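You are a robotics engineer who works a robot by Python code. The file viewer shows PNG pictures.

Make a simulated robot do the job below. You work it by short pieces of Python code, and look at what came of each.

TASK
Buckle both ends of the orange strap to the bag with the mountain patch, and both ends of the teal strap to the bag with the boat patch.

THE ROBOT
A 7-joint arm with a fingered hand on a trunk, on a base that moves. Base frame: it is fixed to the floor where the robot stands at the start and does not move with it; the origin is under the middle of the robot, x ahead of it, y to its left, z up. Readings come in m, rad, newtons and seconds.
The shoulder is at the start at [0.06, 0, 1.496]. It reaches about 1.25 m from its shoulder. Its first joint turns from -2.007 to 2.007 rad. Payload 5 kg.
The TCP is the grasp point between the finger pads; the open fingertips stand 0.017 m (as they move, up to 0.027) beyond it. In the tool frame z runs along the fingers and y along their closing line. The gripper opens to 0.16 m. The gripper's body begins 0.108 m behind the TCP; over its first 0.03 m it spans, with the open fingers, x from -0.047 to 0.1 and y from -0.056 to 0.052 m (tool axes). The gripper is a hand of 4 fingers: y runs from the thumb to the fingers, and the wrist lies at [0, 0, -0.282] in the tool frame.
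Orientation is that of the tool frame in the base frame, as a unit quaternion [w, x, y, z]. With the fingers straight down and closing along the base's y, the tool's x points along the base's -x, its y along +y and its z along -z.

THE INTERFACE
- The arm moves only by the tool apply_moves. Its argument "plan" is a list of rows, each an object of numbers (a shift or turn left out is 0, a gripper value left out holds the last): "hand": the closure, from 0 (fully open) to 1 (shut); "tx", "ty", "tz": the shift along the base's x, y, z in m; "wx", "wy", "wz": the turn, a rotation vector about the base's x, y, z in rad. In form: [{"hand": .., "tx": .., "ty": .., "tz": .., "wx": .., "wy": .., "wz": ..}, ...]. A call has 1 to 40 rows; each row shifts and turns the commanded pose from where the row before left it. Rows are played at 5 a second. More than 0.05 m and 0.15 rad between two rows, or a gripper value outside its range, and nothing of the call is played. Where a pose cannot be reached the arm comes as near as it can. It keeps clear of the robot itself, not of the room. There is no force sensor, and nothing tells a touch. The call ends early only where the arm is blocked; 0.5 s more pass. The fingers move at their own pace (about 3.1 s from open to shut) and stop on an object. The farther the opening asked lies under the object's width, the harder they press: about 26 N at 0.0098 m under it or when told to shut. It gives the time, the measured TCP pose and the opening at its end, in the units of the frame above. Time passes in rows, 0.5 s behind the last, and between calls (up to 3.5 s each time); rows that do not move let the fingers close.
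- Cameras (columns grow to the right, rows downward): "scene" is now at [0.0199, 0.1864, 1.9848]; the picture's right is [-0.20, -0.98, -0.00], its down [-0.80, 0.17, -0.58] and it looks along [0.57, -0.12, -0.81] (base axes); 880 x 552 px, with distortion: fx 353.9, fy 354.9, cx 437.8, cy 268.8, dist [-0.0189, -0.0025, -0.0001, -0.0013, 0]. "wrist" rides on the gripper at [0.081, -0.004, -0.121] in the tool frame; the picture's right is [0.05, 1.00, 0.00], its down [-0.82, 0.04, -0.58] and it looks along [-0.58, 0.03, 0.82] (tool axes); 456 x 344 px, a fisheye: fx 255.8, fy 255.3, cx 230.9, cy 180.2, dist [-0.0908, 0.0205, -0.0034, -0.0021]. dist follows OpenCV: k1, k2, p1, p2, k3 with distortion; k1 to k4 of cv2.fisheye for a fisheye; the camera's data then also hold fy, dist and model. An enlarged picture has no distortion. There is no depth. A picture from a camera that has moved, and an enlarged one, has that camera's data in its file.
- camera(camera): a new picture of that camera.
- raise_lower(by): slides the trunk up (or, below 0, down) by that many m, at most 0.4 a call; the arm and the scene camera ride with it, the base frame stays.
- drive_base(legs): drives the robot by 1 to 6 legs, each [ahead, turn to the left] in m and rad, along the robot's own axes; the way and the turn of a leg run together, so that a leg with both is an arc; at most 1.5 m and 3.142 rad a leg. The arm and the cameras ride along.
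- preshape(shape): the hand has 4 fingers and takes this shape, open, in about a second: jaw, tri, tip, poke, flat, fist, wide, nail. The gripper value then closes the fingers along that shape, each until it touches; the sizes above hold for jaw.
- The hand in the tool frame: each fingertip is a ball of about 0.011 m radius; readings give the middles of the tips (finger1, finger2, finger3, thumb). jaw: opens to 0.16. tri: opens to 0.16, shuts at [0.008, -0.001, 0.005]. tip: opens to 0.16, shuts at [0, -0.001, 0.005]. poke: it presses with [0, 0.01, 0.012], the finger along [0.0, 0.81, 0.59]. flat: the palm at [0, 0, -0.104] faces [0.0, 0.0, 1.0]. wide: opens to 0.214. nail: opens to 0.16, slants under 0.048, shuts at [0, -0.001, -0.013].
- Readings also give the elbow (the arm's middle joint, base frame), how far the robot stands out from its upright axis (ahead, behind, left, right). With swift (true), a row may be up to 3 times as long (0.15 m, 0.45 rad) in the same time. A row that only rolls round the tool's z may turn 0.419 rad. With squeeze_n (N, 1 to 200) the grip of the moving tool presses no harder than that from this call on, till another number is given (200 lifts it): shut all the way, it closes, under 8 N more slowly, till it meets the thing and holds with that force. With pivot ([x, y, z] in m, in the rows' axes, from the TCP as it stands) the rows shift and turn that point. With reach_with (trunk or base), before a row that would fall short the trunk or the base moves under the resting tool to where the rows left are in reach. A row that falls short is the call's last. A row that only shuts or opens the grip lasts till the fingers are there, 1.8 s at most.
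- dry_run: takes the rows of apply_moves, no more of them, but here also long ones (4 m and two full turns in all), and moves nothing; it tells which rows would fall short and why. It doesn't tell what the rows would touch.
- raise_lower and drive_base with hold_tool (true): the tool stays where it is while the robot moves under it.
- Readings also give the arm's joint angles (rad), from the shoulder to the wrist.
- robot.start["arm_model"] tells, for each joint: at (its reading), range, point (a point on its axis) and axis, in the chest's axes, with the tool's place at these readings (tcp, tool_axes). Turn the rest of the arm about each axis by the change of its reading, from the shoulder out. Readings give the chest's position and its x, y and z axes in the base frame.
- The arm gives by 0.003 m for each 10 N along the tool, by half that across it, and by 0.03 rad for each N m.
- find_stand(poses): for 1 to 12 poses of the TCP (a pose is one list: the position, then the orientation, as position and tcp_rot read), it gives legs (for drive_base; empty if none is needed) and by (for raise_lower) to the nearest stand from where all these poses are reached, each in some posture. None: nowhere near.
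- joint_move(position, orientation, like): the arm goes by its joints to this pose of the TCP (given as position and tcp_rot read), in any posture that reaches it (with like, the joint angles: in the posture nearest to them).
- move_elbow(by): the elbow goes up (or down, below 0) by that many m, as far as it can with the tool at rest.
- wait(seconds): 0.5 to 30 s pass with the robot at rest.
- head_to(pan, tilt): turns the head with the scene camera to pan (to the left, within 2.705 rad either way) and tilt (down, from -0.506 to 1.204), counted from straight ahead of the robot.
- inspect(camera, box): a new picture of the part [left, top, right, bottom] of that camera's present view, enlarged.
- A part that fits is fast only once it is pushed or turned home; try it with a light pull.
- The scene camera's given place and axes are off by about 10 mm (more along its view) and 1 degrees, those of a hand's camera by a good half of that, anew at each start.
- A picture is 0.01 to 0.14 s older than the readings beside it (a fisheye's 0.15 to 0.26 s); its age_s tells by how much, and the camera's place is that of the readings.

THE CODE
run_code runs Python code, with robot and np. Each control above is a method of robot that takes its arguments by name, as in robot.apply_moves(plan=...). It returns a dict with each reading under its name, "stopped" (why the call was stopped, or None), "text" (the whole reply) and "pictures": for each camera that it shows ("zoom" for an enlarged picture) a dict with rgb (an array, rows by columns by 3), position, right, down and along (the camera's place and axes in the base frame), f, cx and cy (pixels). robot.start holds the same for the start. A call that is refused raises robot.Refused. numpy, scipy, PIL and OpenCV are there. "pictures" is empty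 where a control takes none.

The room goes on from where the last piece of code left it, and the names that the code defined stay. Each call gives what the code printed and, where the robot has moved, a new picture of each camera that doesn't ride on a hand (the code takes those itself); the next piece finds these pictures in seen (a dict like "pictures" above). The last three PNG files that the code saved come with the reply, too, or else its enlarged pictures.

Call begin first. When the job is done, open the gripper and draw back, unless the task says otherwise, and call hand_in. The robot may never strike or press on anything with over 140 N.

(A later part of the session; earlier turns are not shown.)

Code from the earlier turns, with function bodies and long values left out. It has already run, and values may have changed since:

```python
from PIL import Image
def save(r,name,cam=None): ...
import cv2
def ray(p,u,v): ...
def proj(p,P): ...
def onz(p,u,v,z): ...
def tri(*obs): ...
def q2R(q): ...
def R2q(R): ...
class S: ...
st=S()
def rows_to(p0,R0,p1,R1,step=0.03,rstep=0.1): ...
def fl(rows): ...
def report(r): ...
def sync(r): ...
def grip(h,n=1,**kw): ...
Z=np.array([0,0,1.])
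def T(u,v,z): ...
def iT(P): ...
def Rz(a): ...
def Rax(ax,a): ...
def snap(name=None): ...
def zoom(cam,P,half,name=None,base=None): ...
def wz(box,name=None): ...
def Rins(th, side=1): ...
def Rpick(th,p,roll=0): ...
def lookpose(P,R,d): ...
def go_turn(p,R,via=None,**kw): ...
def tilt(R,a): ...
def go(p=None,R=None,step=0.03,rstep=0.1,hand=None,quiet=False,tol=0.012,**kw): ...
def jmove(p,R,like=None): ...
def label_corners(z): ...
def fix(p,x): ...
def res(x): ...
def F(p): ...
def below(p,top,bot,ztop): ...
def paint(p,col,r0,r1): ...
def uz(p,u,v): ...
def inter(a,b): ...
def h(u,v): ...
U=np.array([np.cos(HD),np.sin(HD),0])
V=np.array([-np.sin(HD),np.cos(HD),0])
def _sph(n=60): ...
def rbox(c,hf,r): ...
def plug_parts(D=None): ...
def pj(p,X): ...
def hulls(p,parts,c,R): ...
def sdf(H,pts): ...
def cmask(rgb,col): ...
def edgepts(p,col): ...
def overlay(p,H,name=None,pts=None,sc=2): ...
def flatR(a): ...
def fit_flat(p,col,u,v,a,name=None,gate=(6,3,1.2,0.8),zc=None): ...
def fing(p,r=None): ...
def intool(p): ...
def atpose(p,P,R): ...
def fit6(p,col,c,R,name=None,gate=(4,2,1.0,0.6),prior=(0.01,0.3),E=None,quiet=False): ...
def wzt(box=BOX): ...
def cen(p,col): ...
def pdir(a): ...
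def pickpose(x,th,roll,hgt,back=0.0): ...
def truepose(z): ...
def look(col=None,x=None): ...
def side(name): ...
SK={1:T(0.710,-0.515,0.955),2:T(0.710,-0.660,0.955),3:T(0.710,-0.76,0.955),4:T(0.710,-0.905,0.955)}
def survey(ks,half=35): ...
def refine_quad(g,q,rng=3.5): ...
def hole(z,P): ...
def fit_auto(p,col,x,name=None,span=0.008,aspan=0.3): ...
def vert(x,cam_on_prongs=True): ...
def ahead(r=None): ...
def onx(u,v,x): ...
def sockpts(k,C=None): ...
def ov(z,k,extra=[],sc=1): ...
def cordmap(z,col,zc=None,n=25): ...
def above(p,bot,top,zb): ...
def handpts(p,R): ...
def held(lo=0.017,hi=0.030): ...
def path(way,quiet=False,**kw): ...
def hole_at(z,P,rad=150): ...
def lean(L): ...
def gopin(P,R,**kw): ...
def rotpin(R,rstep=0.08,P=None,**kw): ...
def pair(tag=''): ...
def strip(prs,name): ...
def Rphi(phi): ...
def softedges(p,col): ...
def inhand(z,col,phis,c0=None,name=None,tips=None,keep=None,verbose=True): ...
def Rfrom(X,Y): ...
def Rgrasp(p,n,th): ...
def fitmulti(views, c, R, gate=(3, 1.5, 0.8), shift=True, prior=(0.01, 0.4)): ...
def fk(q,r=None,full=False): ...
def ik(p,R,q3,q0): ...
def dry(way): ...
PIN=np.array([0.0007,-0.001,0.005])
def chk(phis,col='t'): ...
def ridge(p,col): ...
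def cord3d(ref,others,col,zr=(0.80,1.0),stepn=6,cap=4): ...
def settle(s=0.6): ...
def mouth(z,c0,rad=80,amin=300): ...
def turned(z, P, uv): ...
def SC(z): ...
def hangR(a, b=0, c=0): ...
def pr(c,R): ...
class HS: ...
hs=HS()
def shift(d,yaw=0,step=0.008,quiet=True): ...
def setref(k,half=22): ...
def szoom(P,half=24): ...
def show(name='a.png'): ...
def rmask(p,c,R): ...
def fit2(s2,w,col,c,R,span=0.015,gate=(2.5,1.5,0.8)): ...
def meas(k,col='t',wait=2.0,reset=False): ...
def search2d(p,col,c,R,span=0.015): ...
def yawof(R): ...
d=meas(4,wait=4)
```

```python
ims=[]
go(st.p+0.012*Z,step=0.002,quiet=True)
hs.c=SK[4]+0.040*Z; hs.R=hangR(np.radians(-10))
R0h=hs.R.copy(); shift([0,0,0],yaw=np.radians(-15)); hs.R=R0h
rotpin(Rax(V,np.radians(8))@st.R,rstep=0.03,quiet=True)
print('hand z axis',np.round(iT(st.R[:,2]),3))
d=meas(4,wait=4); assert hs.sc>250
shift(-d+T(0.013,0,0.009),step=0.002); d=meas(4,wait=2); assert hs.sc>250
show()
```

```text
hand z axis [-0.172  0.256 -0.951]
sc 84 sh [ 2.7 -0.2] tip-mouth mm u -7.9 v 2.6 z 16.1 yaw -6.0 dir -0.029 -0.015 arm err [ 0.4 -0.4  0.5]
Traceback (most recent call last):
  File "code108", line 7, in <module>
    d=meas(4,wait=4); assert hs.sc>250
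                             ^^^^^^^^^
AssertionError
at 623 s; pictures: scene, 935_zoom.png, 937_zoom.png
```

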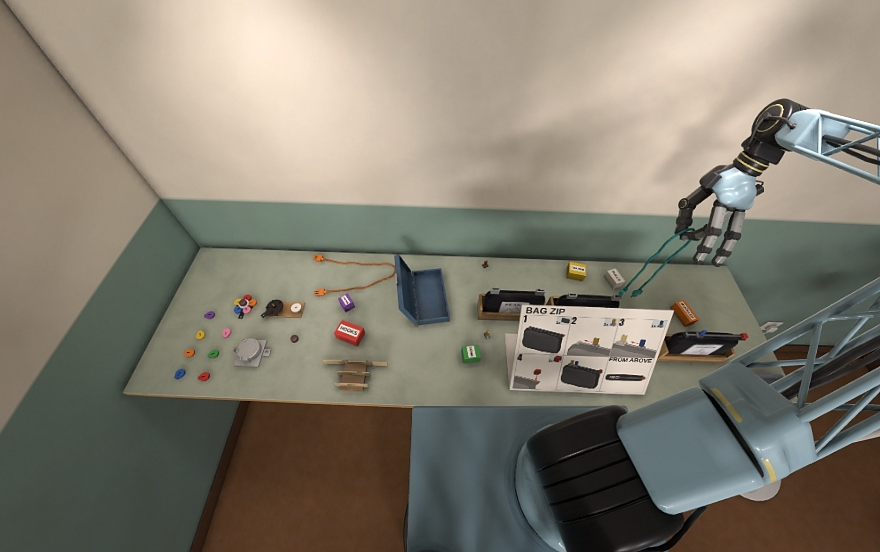

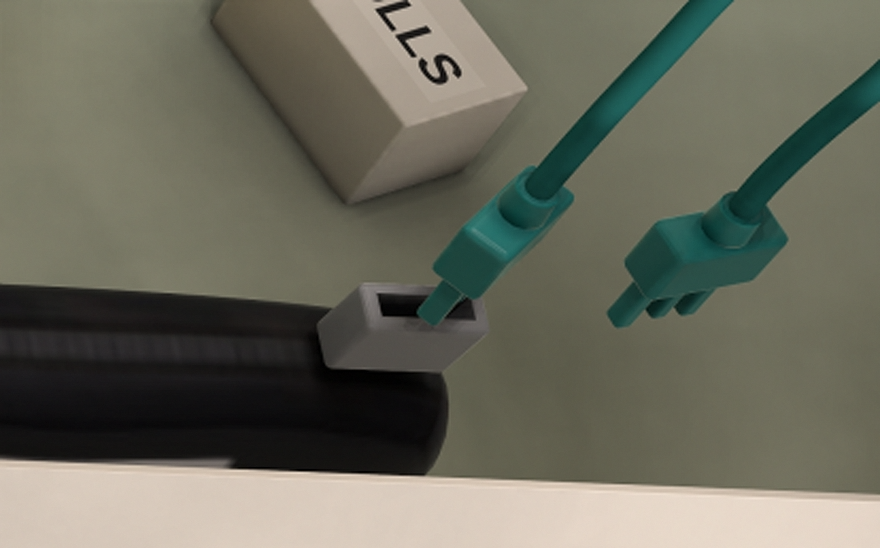

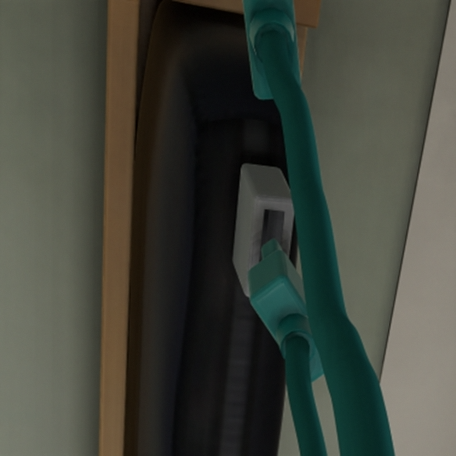

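```python
def fit2(s2,w,col,c,R,span=0.015,gate=(2.5,1.5,0.8),yaws=None):
    if yaws is not None:
        best=None
        for a_ in yaws:
            Rr=hangR(np.radians(a_)); a,sa=search2d(s2,col,c,Rr,span); b,sb=search2d(F(w),col,c,Rr,span)
            if best is None or sa+sb>best[0]: best=(sa+sb,Rr)
        R=best[1]
    a,sa=search2d(s2,col,c,R,span); b,sb=search2d(F(w),col,c,R,span)
    c1,e=tri((s2,*a),(F(w),*b))
    if e[0]>0.003: 
        o,d=ray(s2,*a); c1=o+d*((c-o)@d)
    views=[(s2,softedges(s2,col)),(F(w),softedges(w,col))]
    return fitmulti(views,c1,R,gate=gate)
def meas(k,col='t',wait=2.0,span=0.015,keep=False):
    if wait: settle(wait)
    s2=szoom(SK[k]+0.012*Z); w=zoom('wrist',SK[k]+0.02*Z,29)
    sc,(c,R),ov_,sh=fit2(s2,w,col,hs.c,hs.R,span)
    if sc<280 and not keep:
        r2=fit2(s2,w,col,hs.c,hs.R,span,yaws=range(-80,91,10))
        if r2[0]>sc: sc,(c,R),ov_,sh=r2
    hs.c,hs.R=c,R
    tip=hs.c+0.0262*hs.R[:,0]; d=tip-SK[k]; Y=hs.R[:,1]
    print('sc %.0f'%sc,'sh',np.round(sh*1000,1),'tip-mouth mm u %.1f v %.1f z %.1f'%(d@U*1000,d@V*1000,d[2]*1000),'yaw %.1f'%np.degrees(yawof(hs.R)),'dir %.3f %.3f'%(hs.R[:,0]@U,hs.R[:,0]@V),'arm err',np.round((iT(np.array(st.last['position']))-iT(st.p))*1000,1))
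    hs.s,hs.w,hs.sc,hs.ov=s2,w,sc,ov_
    a=cv2.resize(np.clip(255*(s2['rgb'][120:400,300:620]/255.)**0.75,0,255).astype(np.uint8),(456,400),interpolation=cv2.INTER_CUBIC)
    b=np.clip(255*(w['rgb'][28:428]/255.)**0.75,0,255).astype(np.uint8)
    ims.append(np.vstack([a,b]))
    return d
ims=[]
d=meas(4,wait=0.5); assert hs.sc>220
shift((-d+T(0.017,0,0))*[1,1,0],step=0.002)
shift((-0.003-d[2])*Z,step=0.002); d=meas(4,wait=1.5); assert hs.sc>200
shift((-d+T(0.005,0,0))*[1,1,0],step=0.0007); d=meas(4,wait=1.5)
show()
```

```text
sc 212 sh [ 0.7 -0.1] tip-mouth mm u -6.6 v 3.3 z 14.8 yaw 44.4 dir 0.009 0.022 arm err [ 0.4 -0.4  0.5]
Traceback (most recent call last):
  File "code109", line 30, in <module>
    d=meas(4,wait=0.5); assert hs.sc>220
                               ^^^^^^^^^
AssertionError
at 623 s; pictures: scene, 941_zoom.png, 943_zoom.png
```

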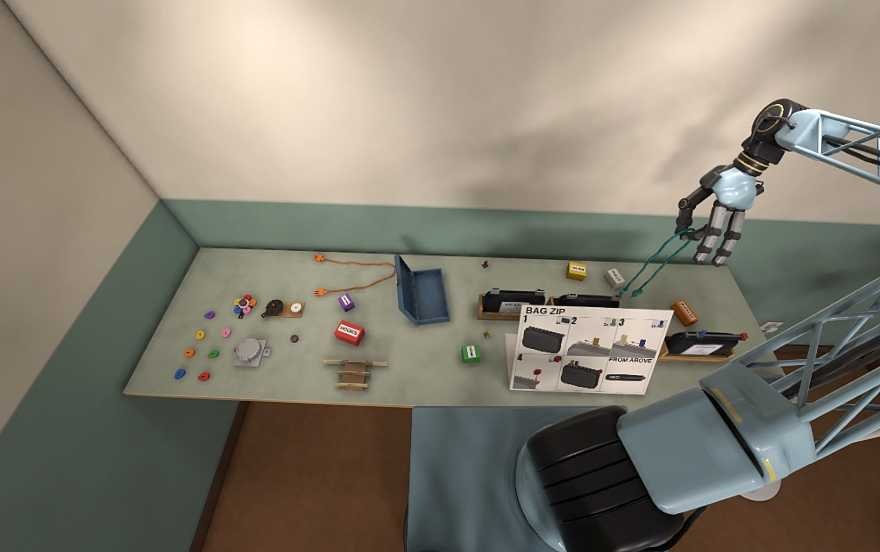

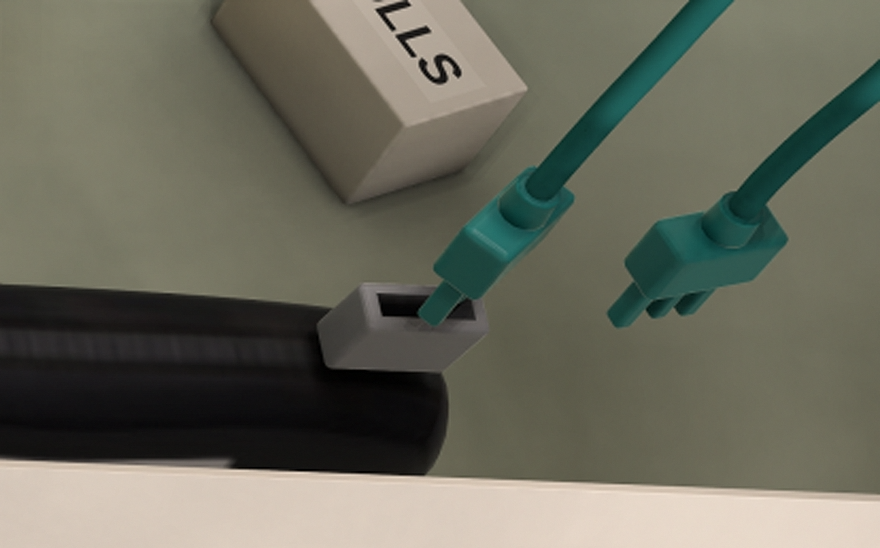

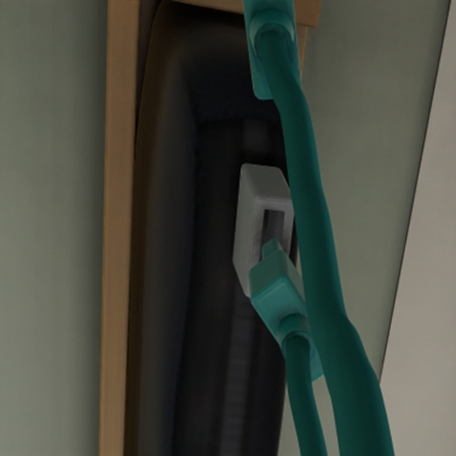

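```python
ims=[]
shift((-d+T(0.018,0,0))*[1,1,0],step=0.002)
shift((-0.003-d[2])*Z,step=0.002); d=meas(4,wait=1.5); assert hs.sc>150
shift((-d+T(0.005,0,0))*[1,1,0],step=0.0006); d=meas(4,wait=1.5)
show()
```

```text
sc 200 sh [ 1.  -0.1] tip-mouth mm u 19.8 v -1.6 z -5.7 yaw 45.3 dir 0.009 0.012 arm err [ 0.7 -1.2  1.1]
sc 249 sh [ 0.6 -0.2] tip-mouth mm u 7.2 v -0.6 z -3.5 yaw 1.3 dir 0.049 -0.012 arm err [ 0.4 -3.6  1.1]
at 637 s; pictures: scene, a.png
```

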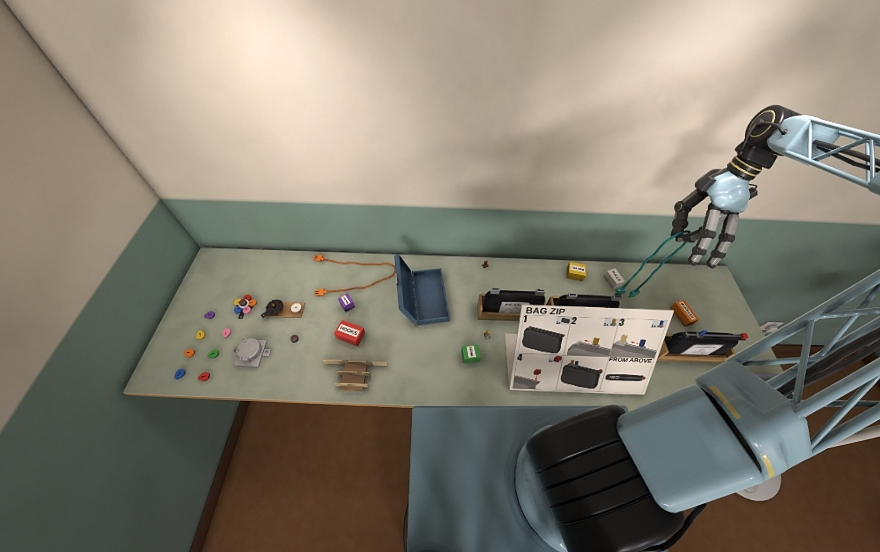

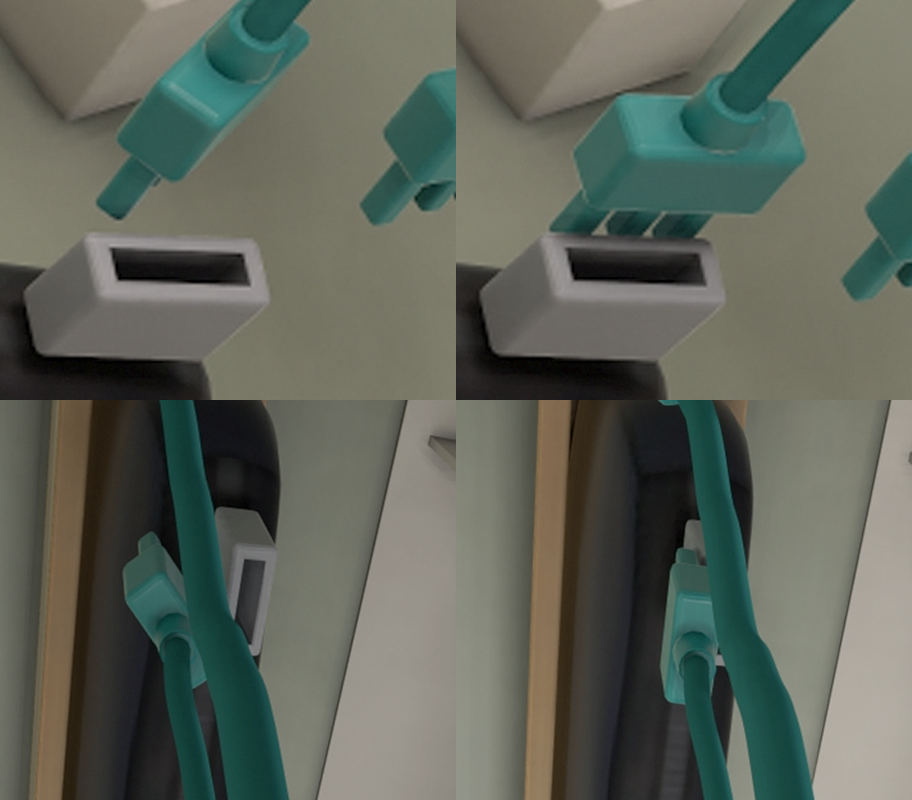

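```python
def reg(s,k):
    ref=hs.ref; q=hs.refq; c=q.mean(0); x0,x1,y0,y1=int(c[0]-115),int(c[0]+55),int(q[:,1].max()+6),int(q[:,1].max()+65)
    g=lambda im: cv2.GaussianBlur(im.mean(2).astype(np.float32),(0,0),1.0)
    r=cv2.matchTemplate(g(s['rgb']),g(ref['rgb'])[y0:y1,x0:x1],cv2.TM_CCOEFF_NORMED); iy,ix=np.unravel_index(r.argmax(),r.shape)
    sub=lambda a,b,c_: 0.5*(a-c_)/(a-2*b+c_)
    dx=ix+sub(*r[iy,ix-1:ix+2])-x0; dy=iy+sub(*r[iy-1:iy+2,ix])-y0
    off=c+[dx,dy]-pj(s,SK[k][None])[0]
    if r.max()<0.85 or np.linalg.norm(off)>25: print('reg failed',r.max(),off); return s
    s=dict(s); s['cx']+=off[0]; s['cy']+=off[1]; return s
def meas(k,col='t',wait=2.0,span=0.015,keep=False):
    if wait: settle(wait)
    s2=reg(szoom(SK[k]+0.012*Z),k); w=zoom('wrist',SK[k]+0.02*Z,29)
    sc,(c,R),ov_,sh=fit2(s2,w,col,hs.c,hs.R,span)
    if sc<280 and not keep:
        r2=fit2(s2,w,col,hs.c,hs.R,span,yaws=range(-80,91,10))
        if r2[0]>sc: sc,(c,R),ov_,sh=r2
    hs.c,hs.R=c,R
    tip=hs.c+0.0262*hs.R[:,0]; d=tip-SK[k]; Y=hs.R[:,1]
    print('sc %.0f'%sc,'sh',np.round(sh*1000,1),'tip-mouth mm u %.1f v %.1f z %.1f'%(d@U*1000,d@V*1000,d[2]*1000),'yaw %.1f'%np.degrees(yawof(hs.R)),'dir %.3f %.3f'%(hs.R[:,0]@U,hs.R[:,0]@V),'arm err',np.round((iT(np.array(st.last['position']))-iT(st.p))*1000,1))
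    hs.s,hs.w,hs.sc,hs.ov=s2,w,sc,ov_
    x,y=pj(s2,SK[k][None])[0].astype(int)
    a=cv2.resize(np.clip(255*(s2['rgb'][max(0,y-185):y+95,max(0,x-130):x+190]/255.)**0.75,0,255).astype(np.uint8),(456,400),interpolation=cv2.INTER_CUBIC)
    b=np.clip(255*(w['rgb'][28:428]/255.)**0.75,0,255).astype(np.uint8)
    ims.append(np.vstack([a,b]))
    return d
ims=[]
shift(T(0.005,0,0),step=0.0006); shift(0.012*Z,step=0.0015); shift(T(-0.009,0,0),step=0.001)
d=meas(4,wait=3); assert hs.sc>250
shift(-d*[0.8,0.8,1]+0.006*Z,step=0.001); d=meas(4,wait=3); assert hs.sc>250
show()
```

```text
sc 321 sh [ 0.1 -0. ] tip-mouth mm u -2.2 v 0.5 z 10.1 yaw 0.1 dir 0.003 -0.003 arm err [-1.2 -2.5  0.4]
sc 316 sh [-0.1 -0. ] tip-mouth mm u 0.4 v 0.1 z 4.1 yaw -0.0 dir -0.003 -0.000 arm err [-0.5 -1.2  0.4]
at 651 s; pictures: scene, a.png
```

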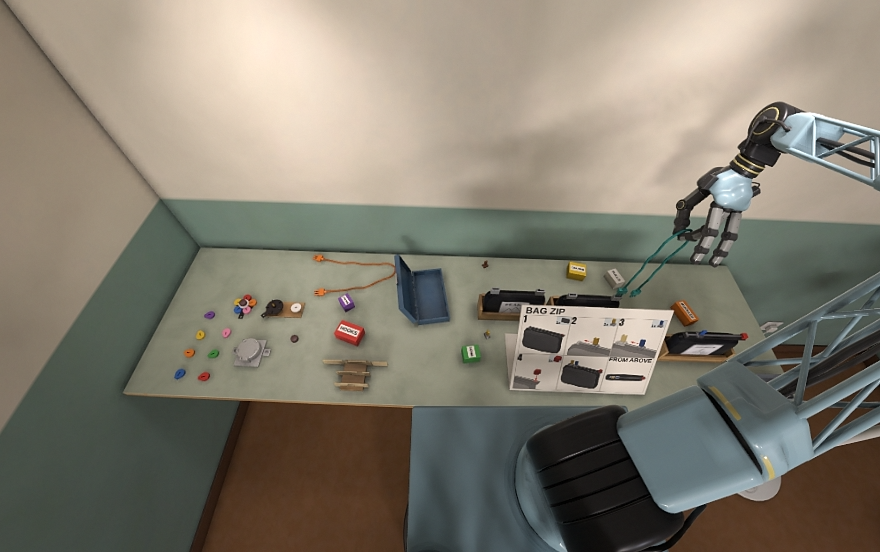

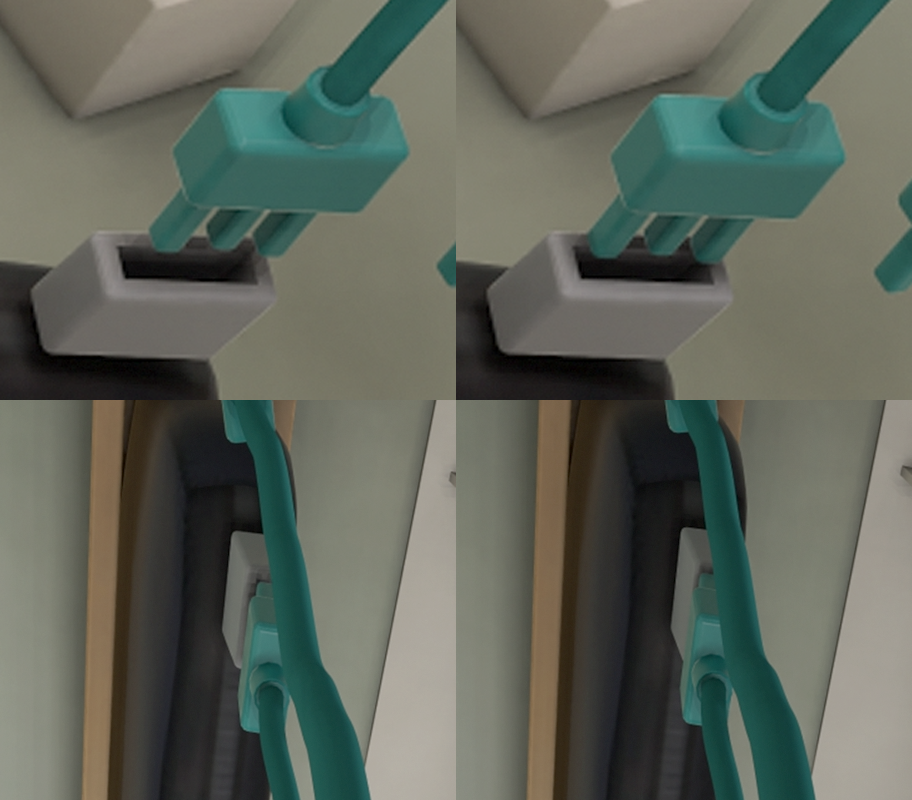

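```python
ims=[]
zp=d[2]; lag=0
for i in range(7):
    shift(T(-0.0007 if i==0 else -0.0003,0.0003 if i==0 else 0,-0.003),step=0.0007); d=meas(4,wait=0.8,keep=True)
    lag+=0.003-(zp-d[2]); zp=d[2]
    if lag>0.0045: break
ims=ims[-4:]; show()
```

```text
sc 357 sh [ 0.9 -0.1] tip-mouth mm u -0.9 v 0.7 z 1.4 yaw 0.6 dir -0.007 0.005 arm err [-1.1 -1.6  0.7]
sc 303 sh [ 0.7 -0.2] tip-mouth mm u -0.2 v 0.5 z -2.0 yaw 0.3 dir -0.007 -0.117 arm err [ 1.3 -2.3  0.2]
sc 165 sh [-0.6  0.1] tip-mouth mm u -2.3 v 4.2 z -0.9 yaw -0.0 dir 0.028 -0.195 arm err [-0.5 -1.5 -0.2]
sc 234 sh [-1.   0.6] tip-mouth mm u -1.0 v -0.4 z -3.0 yaw -1.1 dir 0.079 -0.350 arm err [-0.6 -1.  -1.1]
at 660 s; pictures: scene, a.png
```

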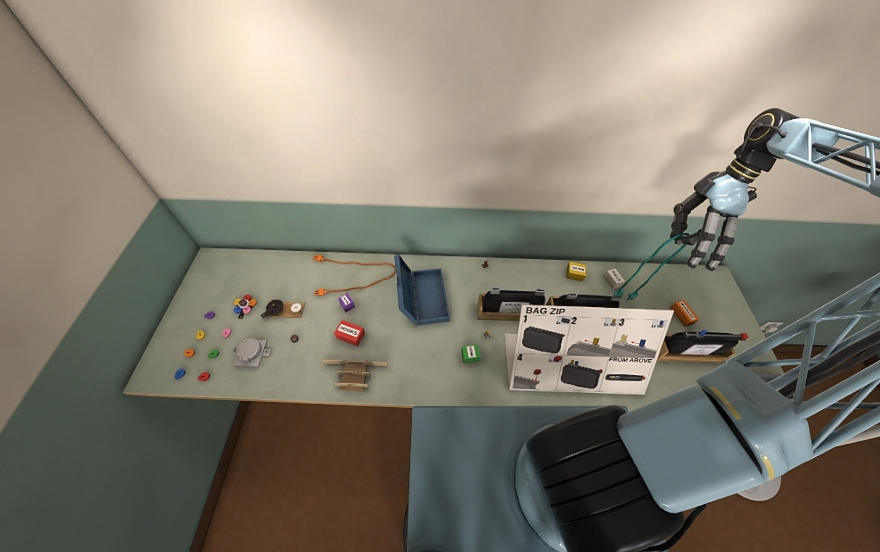

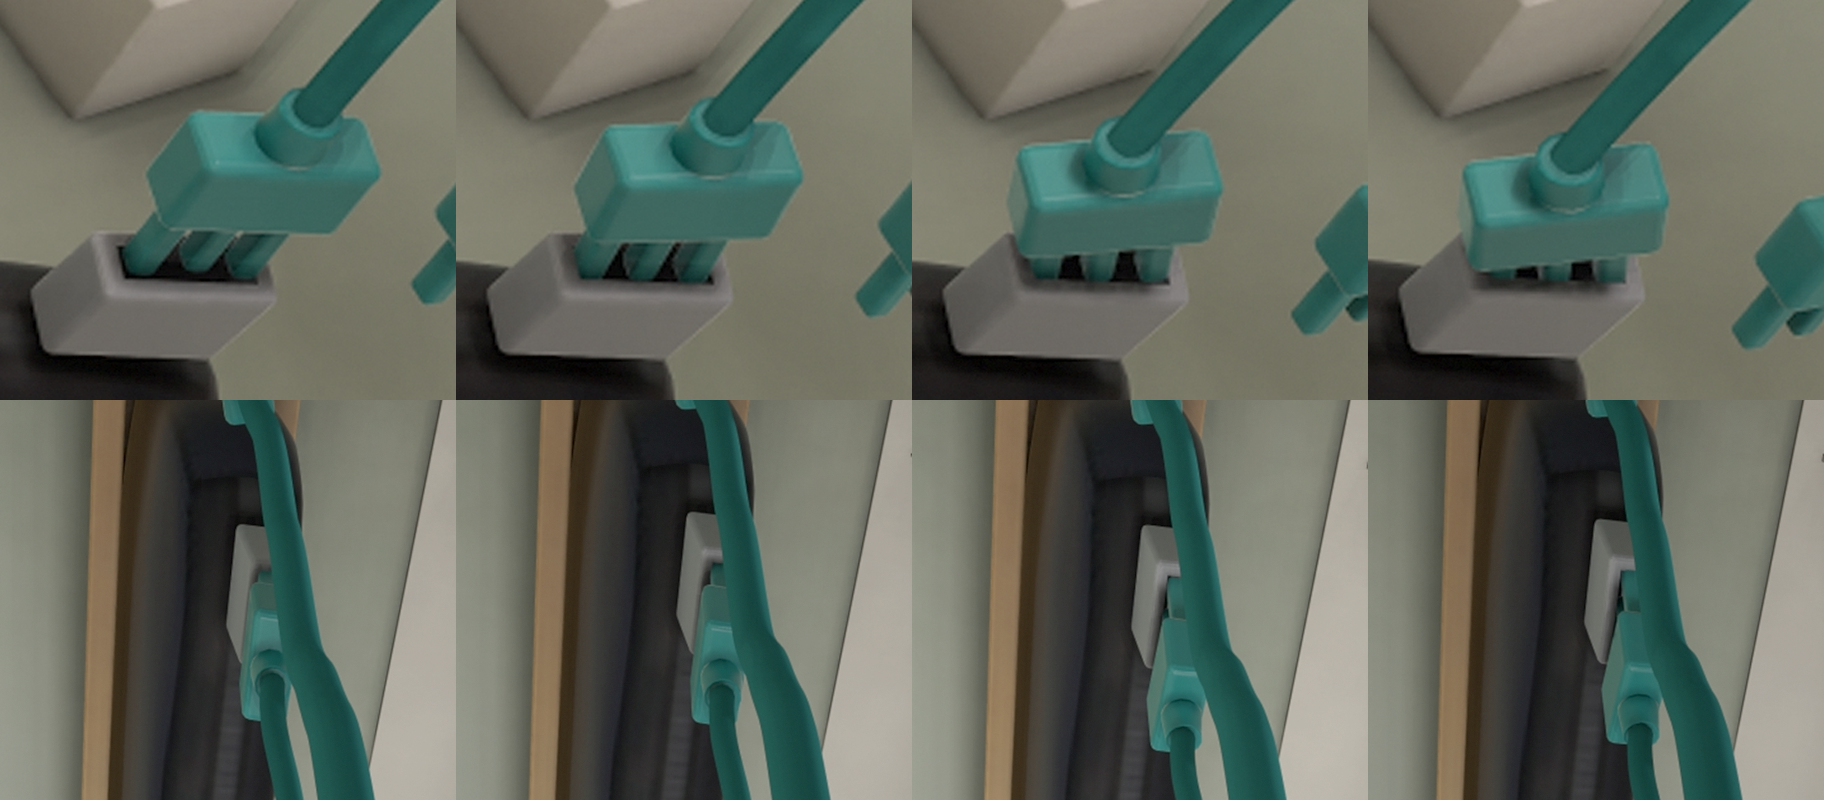

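```python
ims=[]
for i in range(4):
    c_,R_=hs.c.copy(),hs.R.copy()
    shift(T(0,-0.006,0),step=0.0012); hs.c,hs.R=c_,R_; d=meas(4,wait=0.6,keep=True,span=0.006)
    if hs.R[:,0]@V>0.03: break
show()
```

```text
sc 243 sh [ 1.6 -0. ] tip-mouth mm u -1.0 v 0.2 z -2.2 yaw -0.8 dir 0.091 -0.291 arm err [-1.3 -1.7  0.5]
sc 264 sh [ 0.6 -0.1] tip-mouth mm u -1.0 v 0.3 z -2.3 yaw -0.1 dir 0.089 -0.281 arm err [-0.5 -1.7  0.9]
sc 293 sh [ 1.3 -0.1] tip-mouth mm u -1.4 v 0.6 z -1.9 yaw 0.3 dir 0.085 -0.276 arm err [-0.4 -2.4 -1.2]
sc 292 sh [-0.1  0.2] tip-mouth mm u -0.5 v -0.2 z -2.7 yaw 0.3 dir 0.077 -0.244 arm err [-0.9 -2.3 -1.3]
at 668 s; pictures: scene, a.png
```

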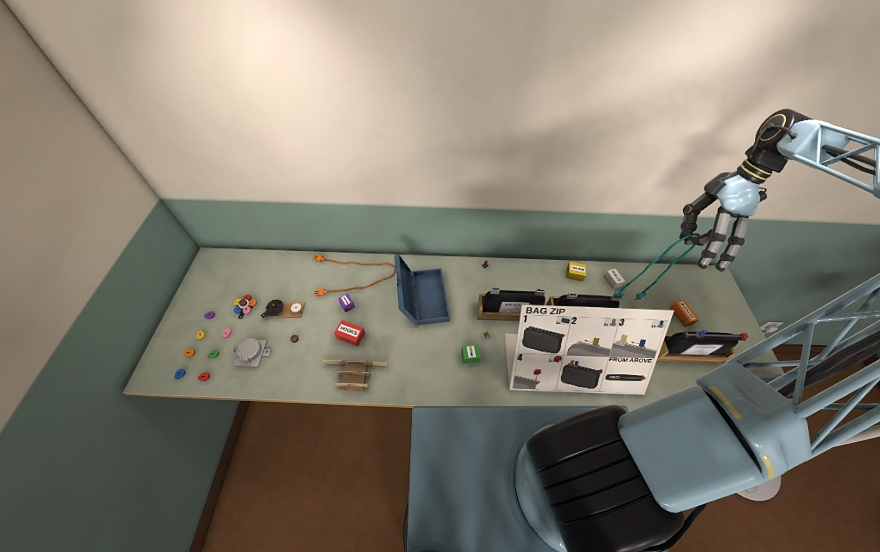

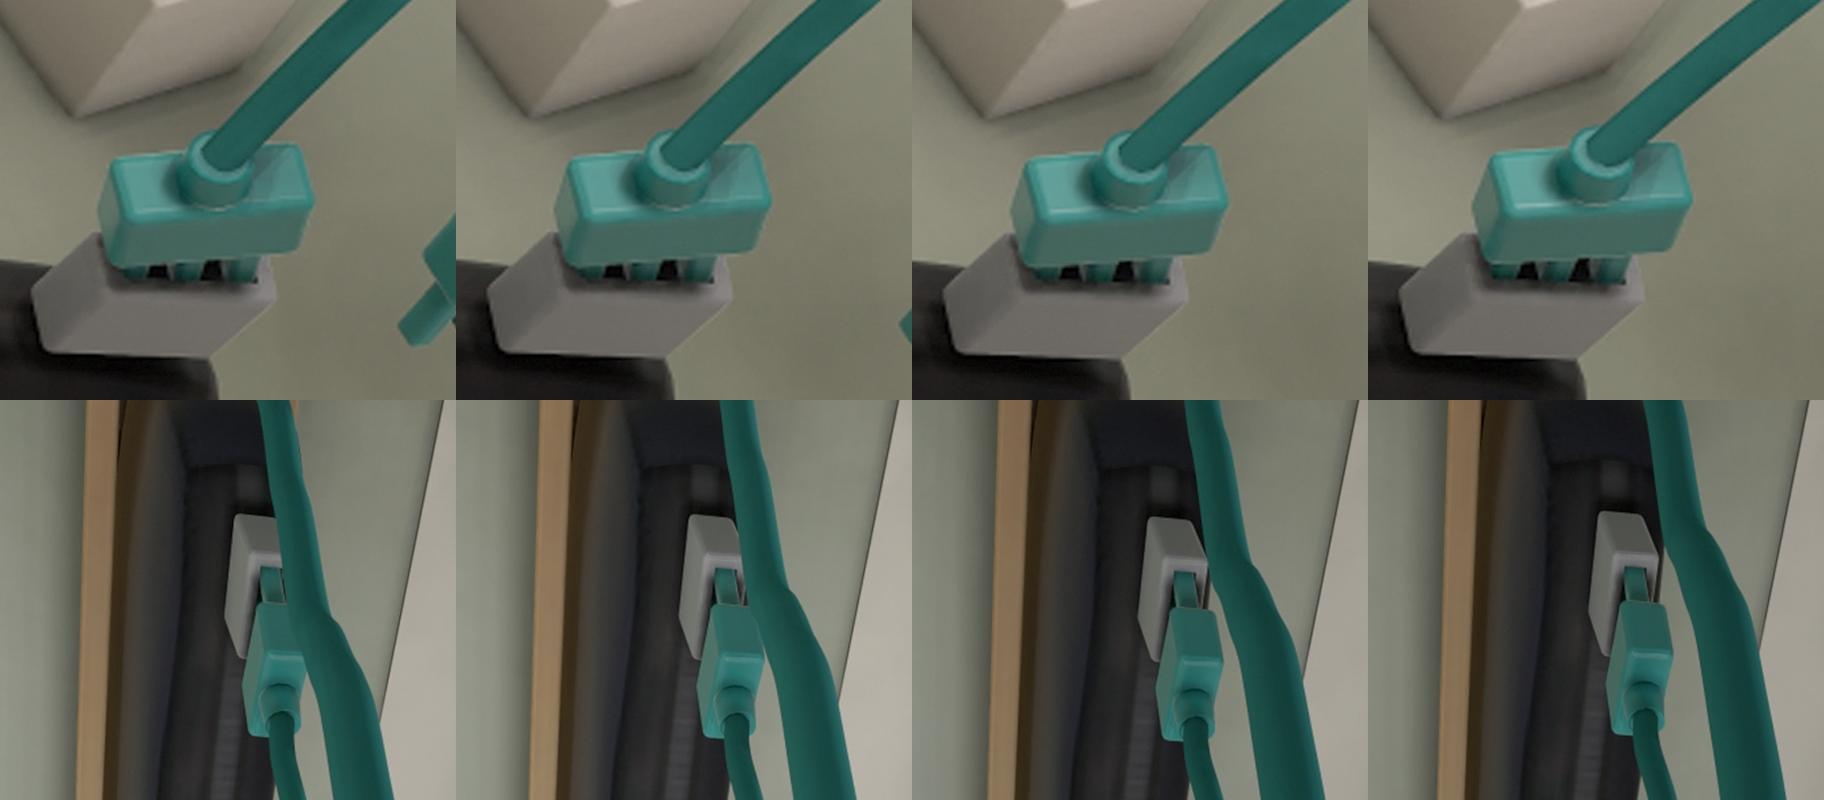

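```python
ims=[]
for i in range(5):
    c_,R_=hs.c.copy(),hs.R.copy()
    shift(T(0,-0.006,-0.0005),step=0.0012); hs.c,hs.R=c_,R_; d=meas(4,wait=0.6,keep=True,span=0.006)
    if hs.R[:,0]@V>-0.02: break
ims=ims[-4:]; show()
```

```text
sc 300 sh [ 0.6 -0.1] tip-mouth mm u -1.3 v 0.8 z -1.0 yaw 1.0 dir 0.076 -0.169 arm err [ 1.1 -2.6 -1.3]
sc 329 sh [ 0.8 -0.2] tip-mouth mm u -1.3 v 0.9 z -0.5 yaw 1.4 dir 0.082 -0.112 arm err [-1.  -2.1  0.6]
sc 336 sh [ 1.3 -0.2] tip-mouth mm u -1.0 v 1.1 z -0.3 yaw 1.9 dir 0.119 0.062 arm err [ 0.6 -3.3 -0. ]
at 675 s; pictures: scene, a.png
```

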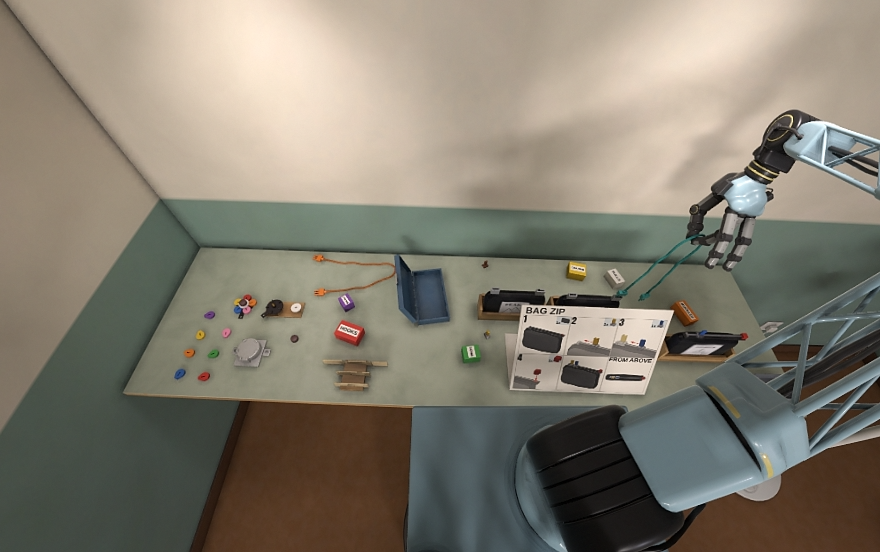

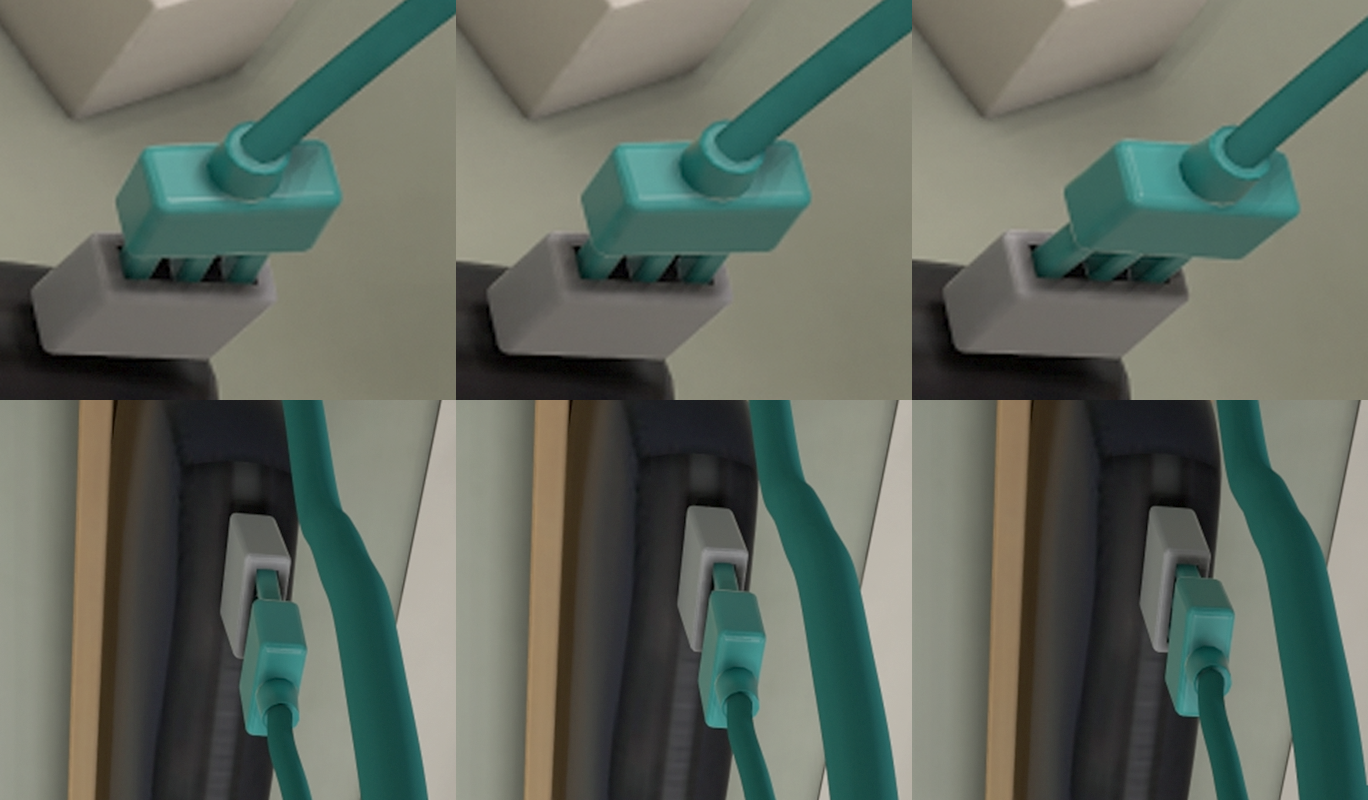

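```python
print(iT(st.p+st.R@PIN))
go(st.p+T(0,0.040,0.012),step=0.004,quiet=True)
go(st.p+T(0,0,0.05),step=0.006,quiet=True)
P0=iT(st.p+st.R@PIN); print(P0)
Rh=st.R.copy()
gopin(T(0.660,-0.855,P0[2]),Rh,step=0.01); settle(2.0)
w=zoom('wrist',T(0.66,-0.84,0.99),70); s=szoom(T(0.66,-0.84,0.99),45)
Image.fromarray(np.hstack([s['rgb'][:456],w['rgb']])).save('a.png')
handpts(T(0.66,-0.855,1.12)-Rh@PIN,Rh); print(); handpts(T(0.835,-0.855,1.0)-Rh@PIN,Rh)
dry([(T(0.66,-0.855,1.12),Rh),(T(0.835,-0.855,1.0),Rh)])
```

```text
[ 0.7038 -0.9896  1.2287]
[ 0.7038 -0.9496  1.2907]
t 682.4 pos [ 0.8304 -0.6928  1.2978] err mm [-1.6 -3.3  2.1] rot err [ 0.004 -0.001 -0.004] w 0.0001 q [ 1.38  0.88  1.14  1.69  2.55 -1.34 -0.18] 
  thumbK [ 0.7293 -0.8598  1.1651]
  thumbD [ 0.7021 -0.8546  1.1367]
  thumbT [ 0.6875 -0.8505  1.1173]
  fingT [ 0.6323 -0.8581  1.1231]
  idle1 [ 0.543  -0.9064  1.1483]
  idle3 [ 0.5368 -0.849   1.1648]
  idle3g [ 0.5628 -0.8396  1.1417]
  cam [ 0.6905 -0.9738  1.2192]
  palmT [ 0.7353 -0.8784  1.2315]
  wrist [ 0.7082 -0.928   1.3934]

  thumbK [ 0.9043 -0.8598  1.0451]
  thumbD [ 0.8771 -0.8546  1.0167]
  thumbT [ 0.8625 -0.8505  0.9973]
  fingT [ 0.8073 -0.8581  1.0031]
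  idle1 [ 0.718  -0.9064  1.0283]
  idle3 [ 0.7118 -0.849   1.0448]
  idle3g [ 0.7378 -0.8396  1.0217]
  cam [ 0.8655 -0.9738  1.0992]
  palmT [ 0.9103 -0.8784  1.1115]
  wrist [ 0.8832 -0.928   1.2734]
2 every row is in reach
fingertips at the last pose, as now bent (base frame): [[0.924, -0.713, 1.001], [0.996, -0.654, 0.995], [0.904, -0.659, 1.017], [1.012, -0.649, 0.995]]
at 684 s; pictures: scene, a.png
```

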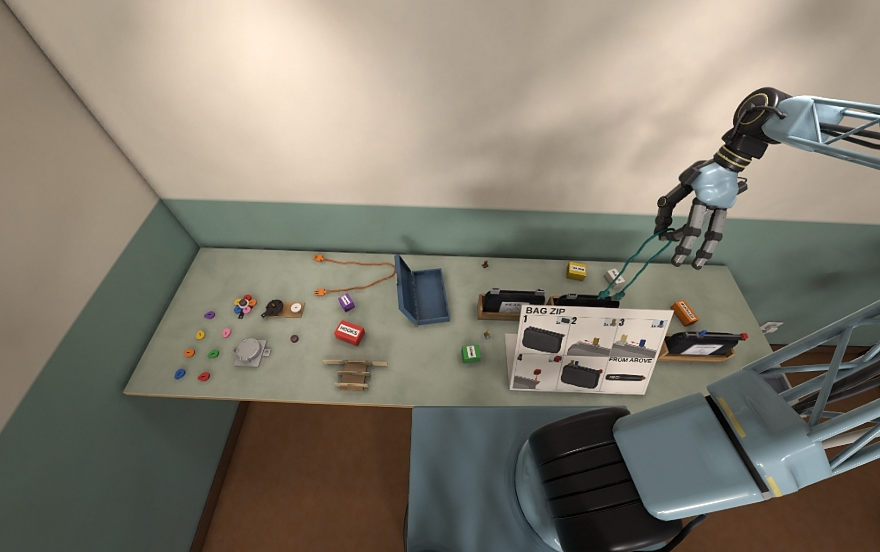

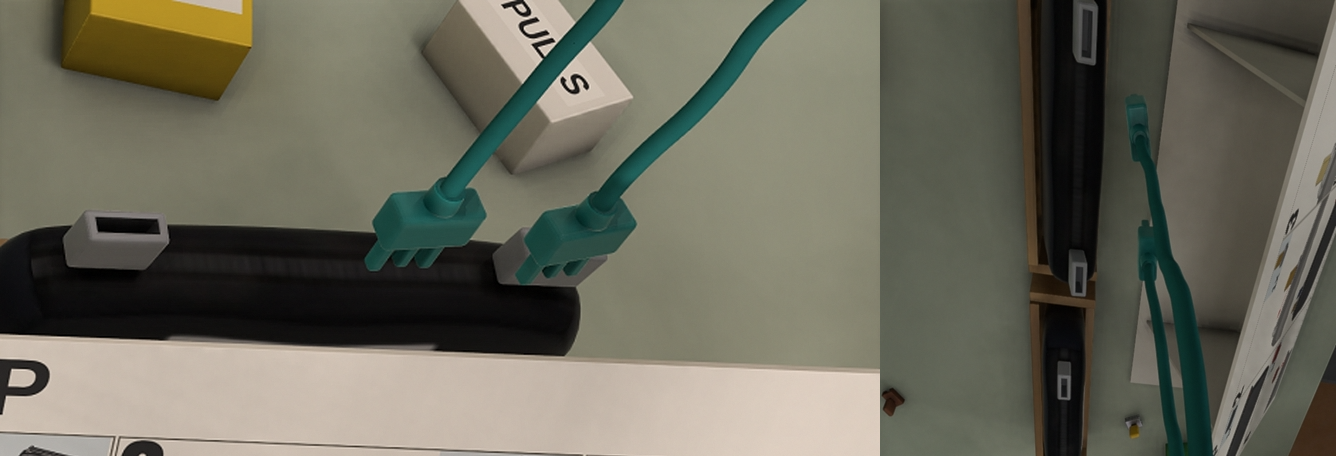

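```python
Rh0=Rpick(np.radians(100),-V)
gopin(T(0.66,-0.855,1.155),Rh,step=0.012,quiet=True)
path([(T(0.72,-0.855,1.135)-Rh@PIN,Rh,0.01),(T(0.78,-0.852,1.09)-Rh0@PIN,Rh0,0.01)]); settle(0.5)
w1=snap()
path([(T(0.83,-0.85,1.03)-Rh0@PIN,Rh0,0.01),(T(0.86,-0.85,0.985)-Rh0@PIN,Rh0,0.01)]); settle(0.8)
w2=snap(); s=szoom(T(0.76,-0.85,0.98),65)
Image.fromarray(np.hstack([w1['rgb'],w2['rgb']])).resize((1368,516),Image.BICUBIC).save('a.png'); Image.fromarray(s['rgb']).save('b.png')
```

```text
t 690.8 pos [ 0.9467 -0.6614  1.0967] err mm [-0.8 -1.7  1.7] rot err [ 0.001 -0.006 -0.003] w 0.0001 q [ 1.14  1.12  0.92  1.59  2.31 -0.96  0.05] 
t 694.4 pos [ 1.0255 -0.6442  0.9903] err mm [ 0.4 -4.   0.3] rot err [ 0.001 -0.004 -0.002] w 0.0001 q [ 0.97  1.34  0.86  1.31  2.26 -0.97  0.02]
at 695 s; pictures: scene, a.png, b.png
```

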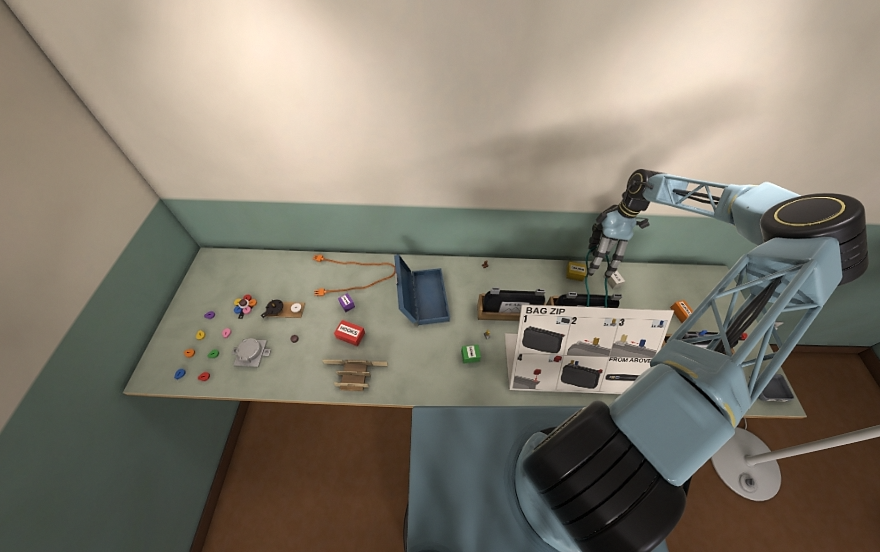

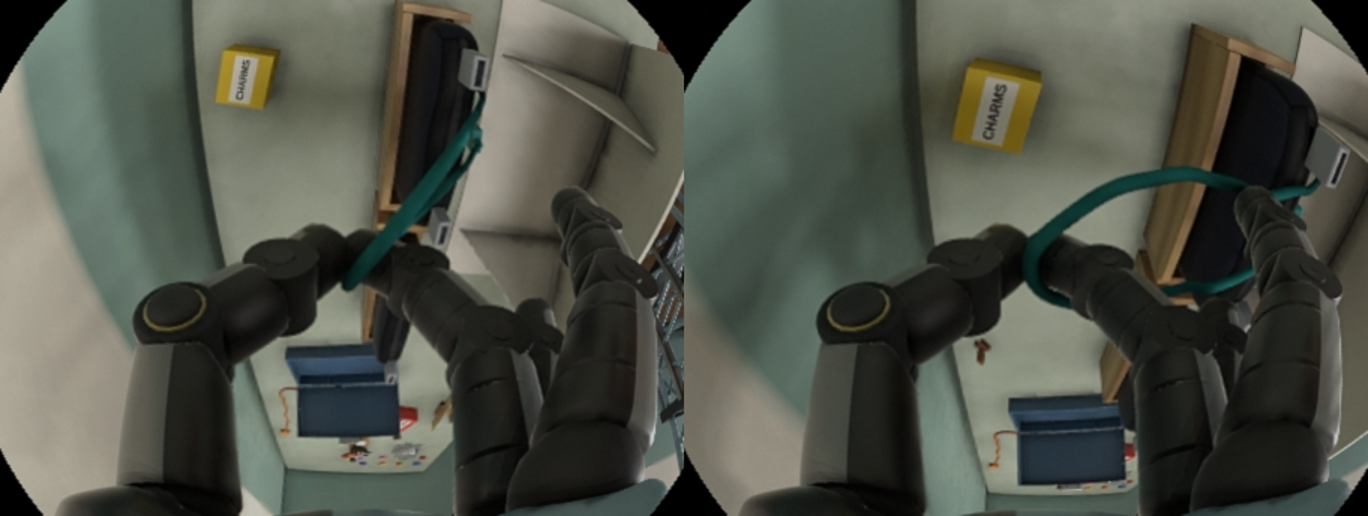

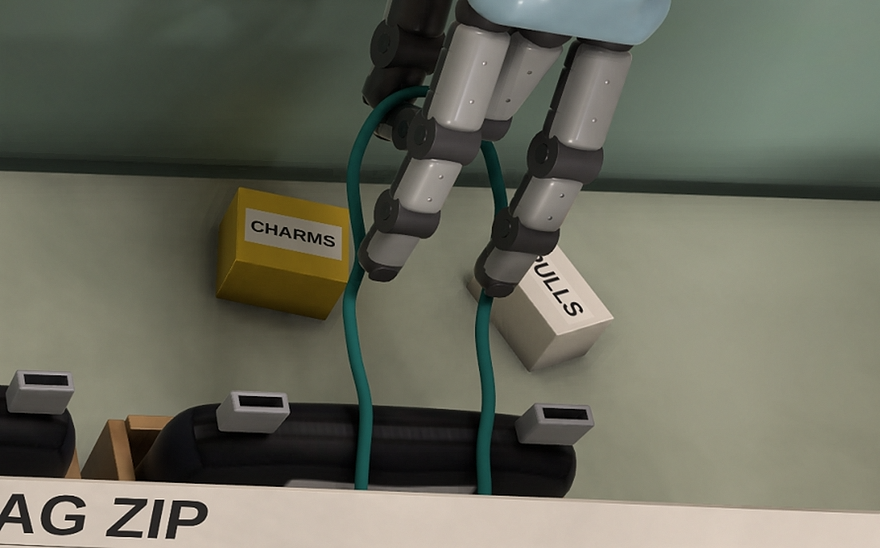

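```python
gopin(T(0.868,-0.85,0.94),Rh0,step=0.008,quiet=True); settle(0.5)
w1=snap()
grip(0.85,2); settle(0.5)
gopin(T(0.85,-0.85,0.94),Rh0,step=0.006,hand=0.7,quiet=True); settle(0.8)
w2=snap(); s=szoom(T(0.76,-0.85,0.93),65)
Image.fromarray(np.hstack([w1['rgb'],w2['rgb']])).resize((1368,516),Image.BICUBIC).save('a.png'); Image.fromarray(s['rgb']).save('b.png')
```

```text
grip 0.85 w 0.0241 tips [[0.0307, 0.1251, -0.0163], [0.0, 0.0228, 0.0057], [-0.0305, 0.1214, -0.0107], [-0.0003, -0.0248, 0.0044]] None
at 702 s; pictures: scene, a.png, b.png
```

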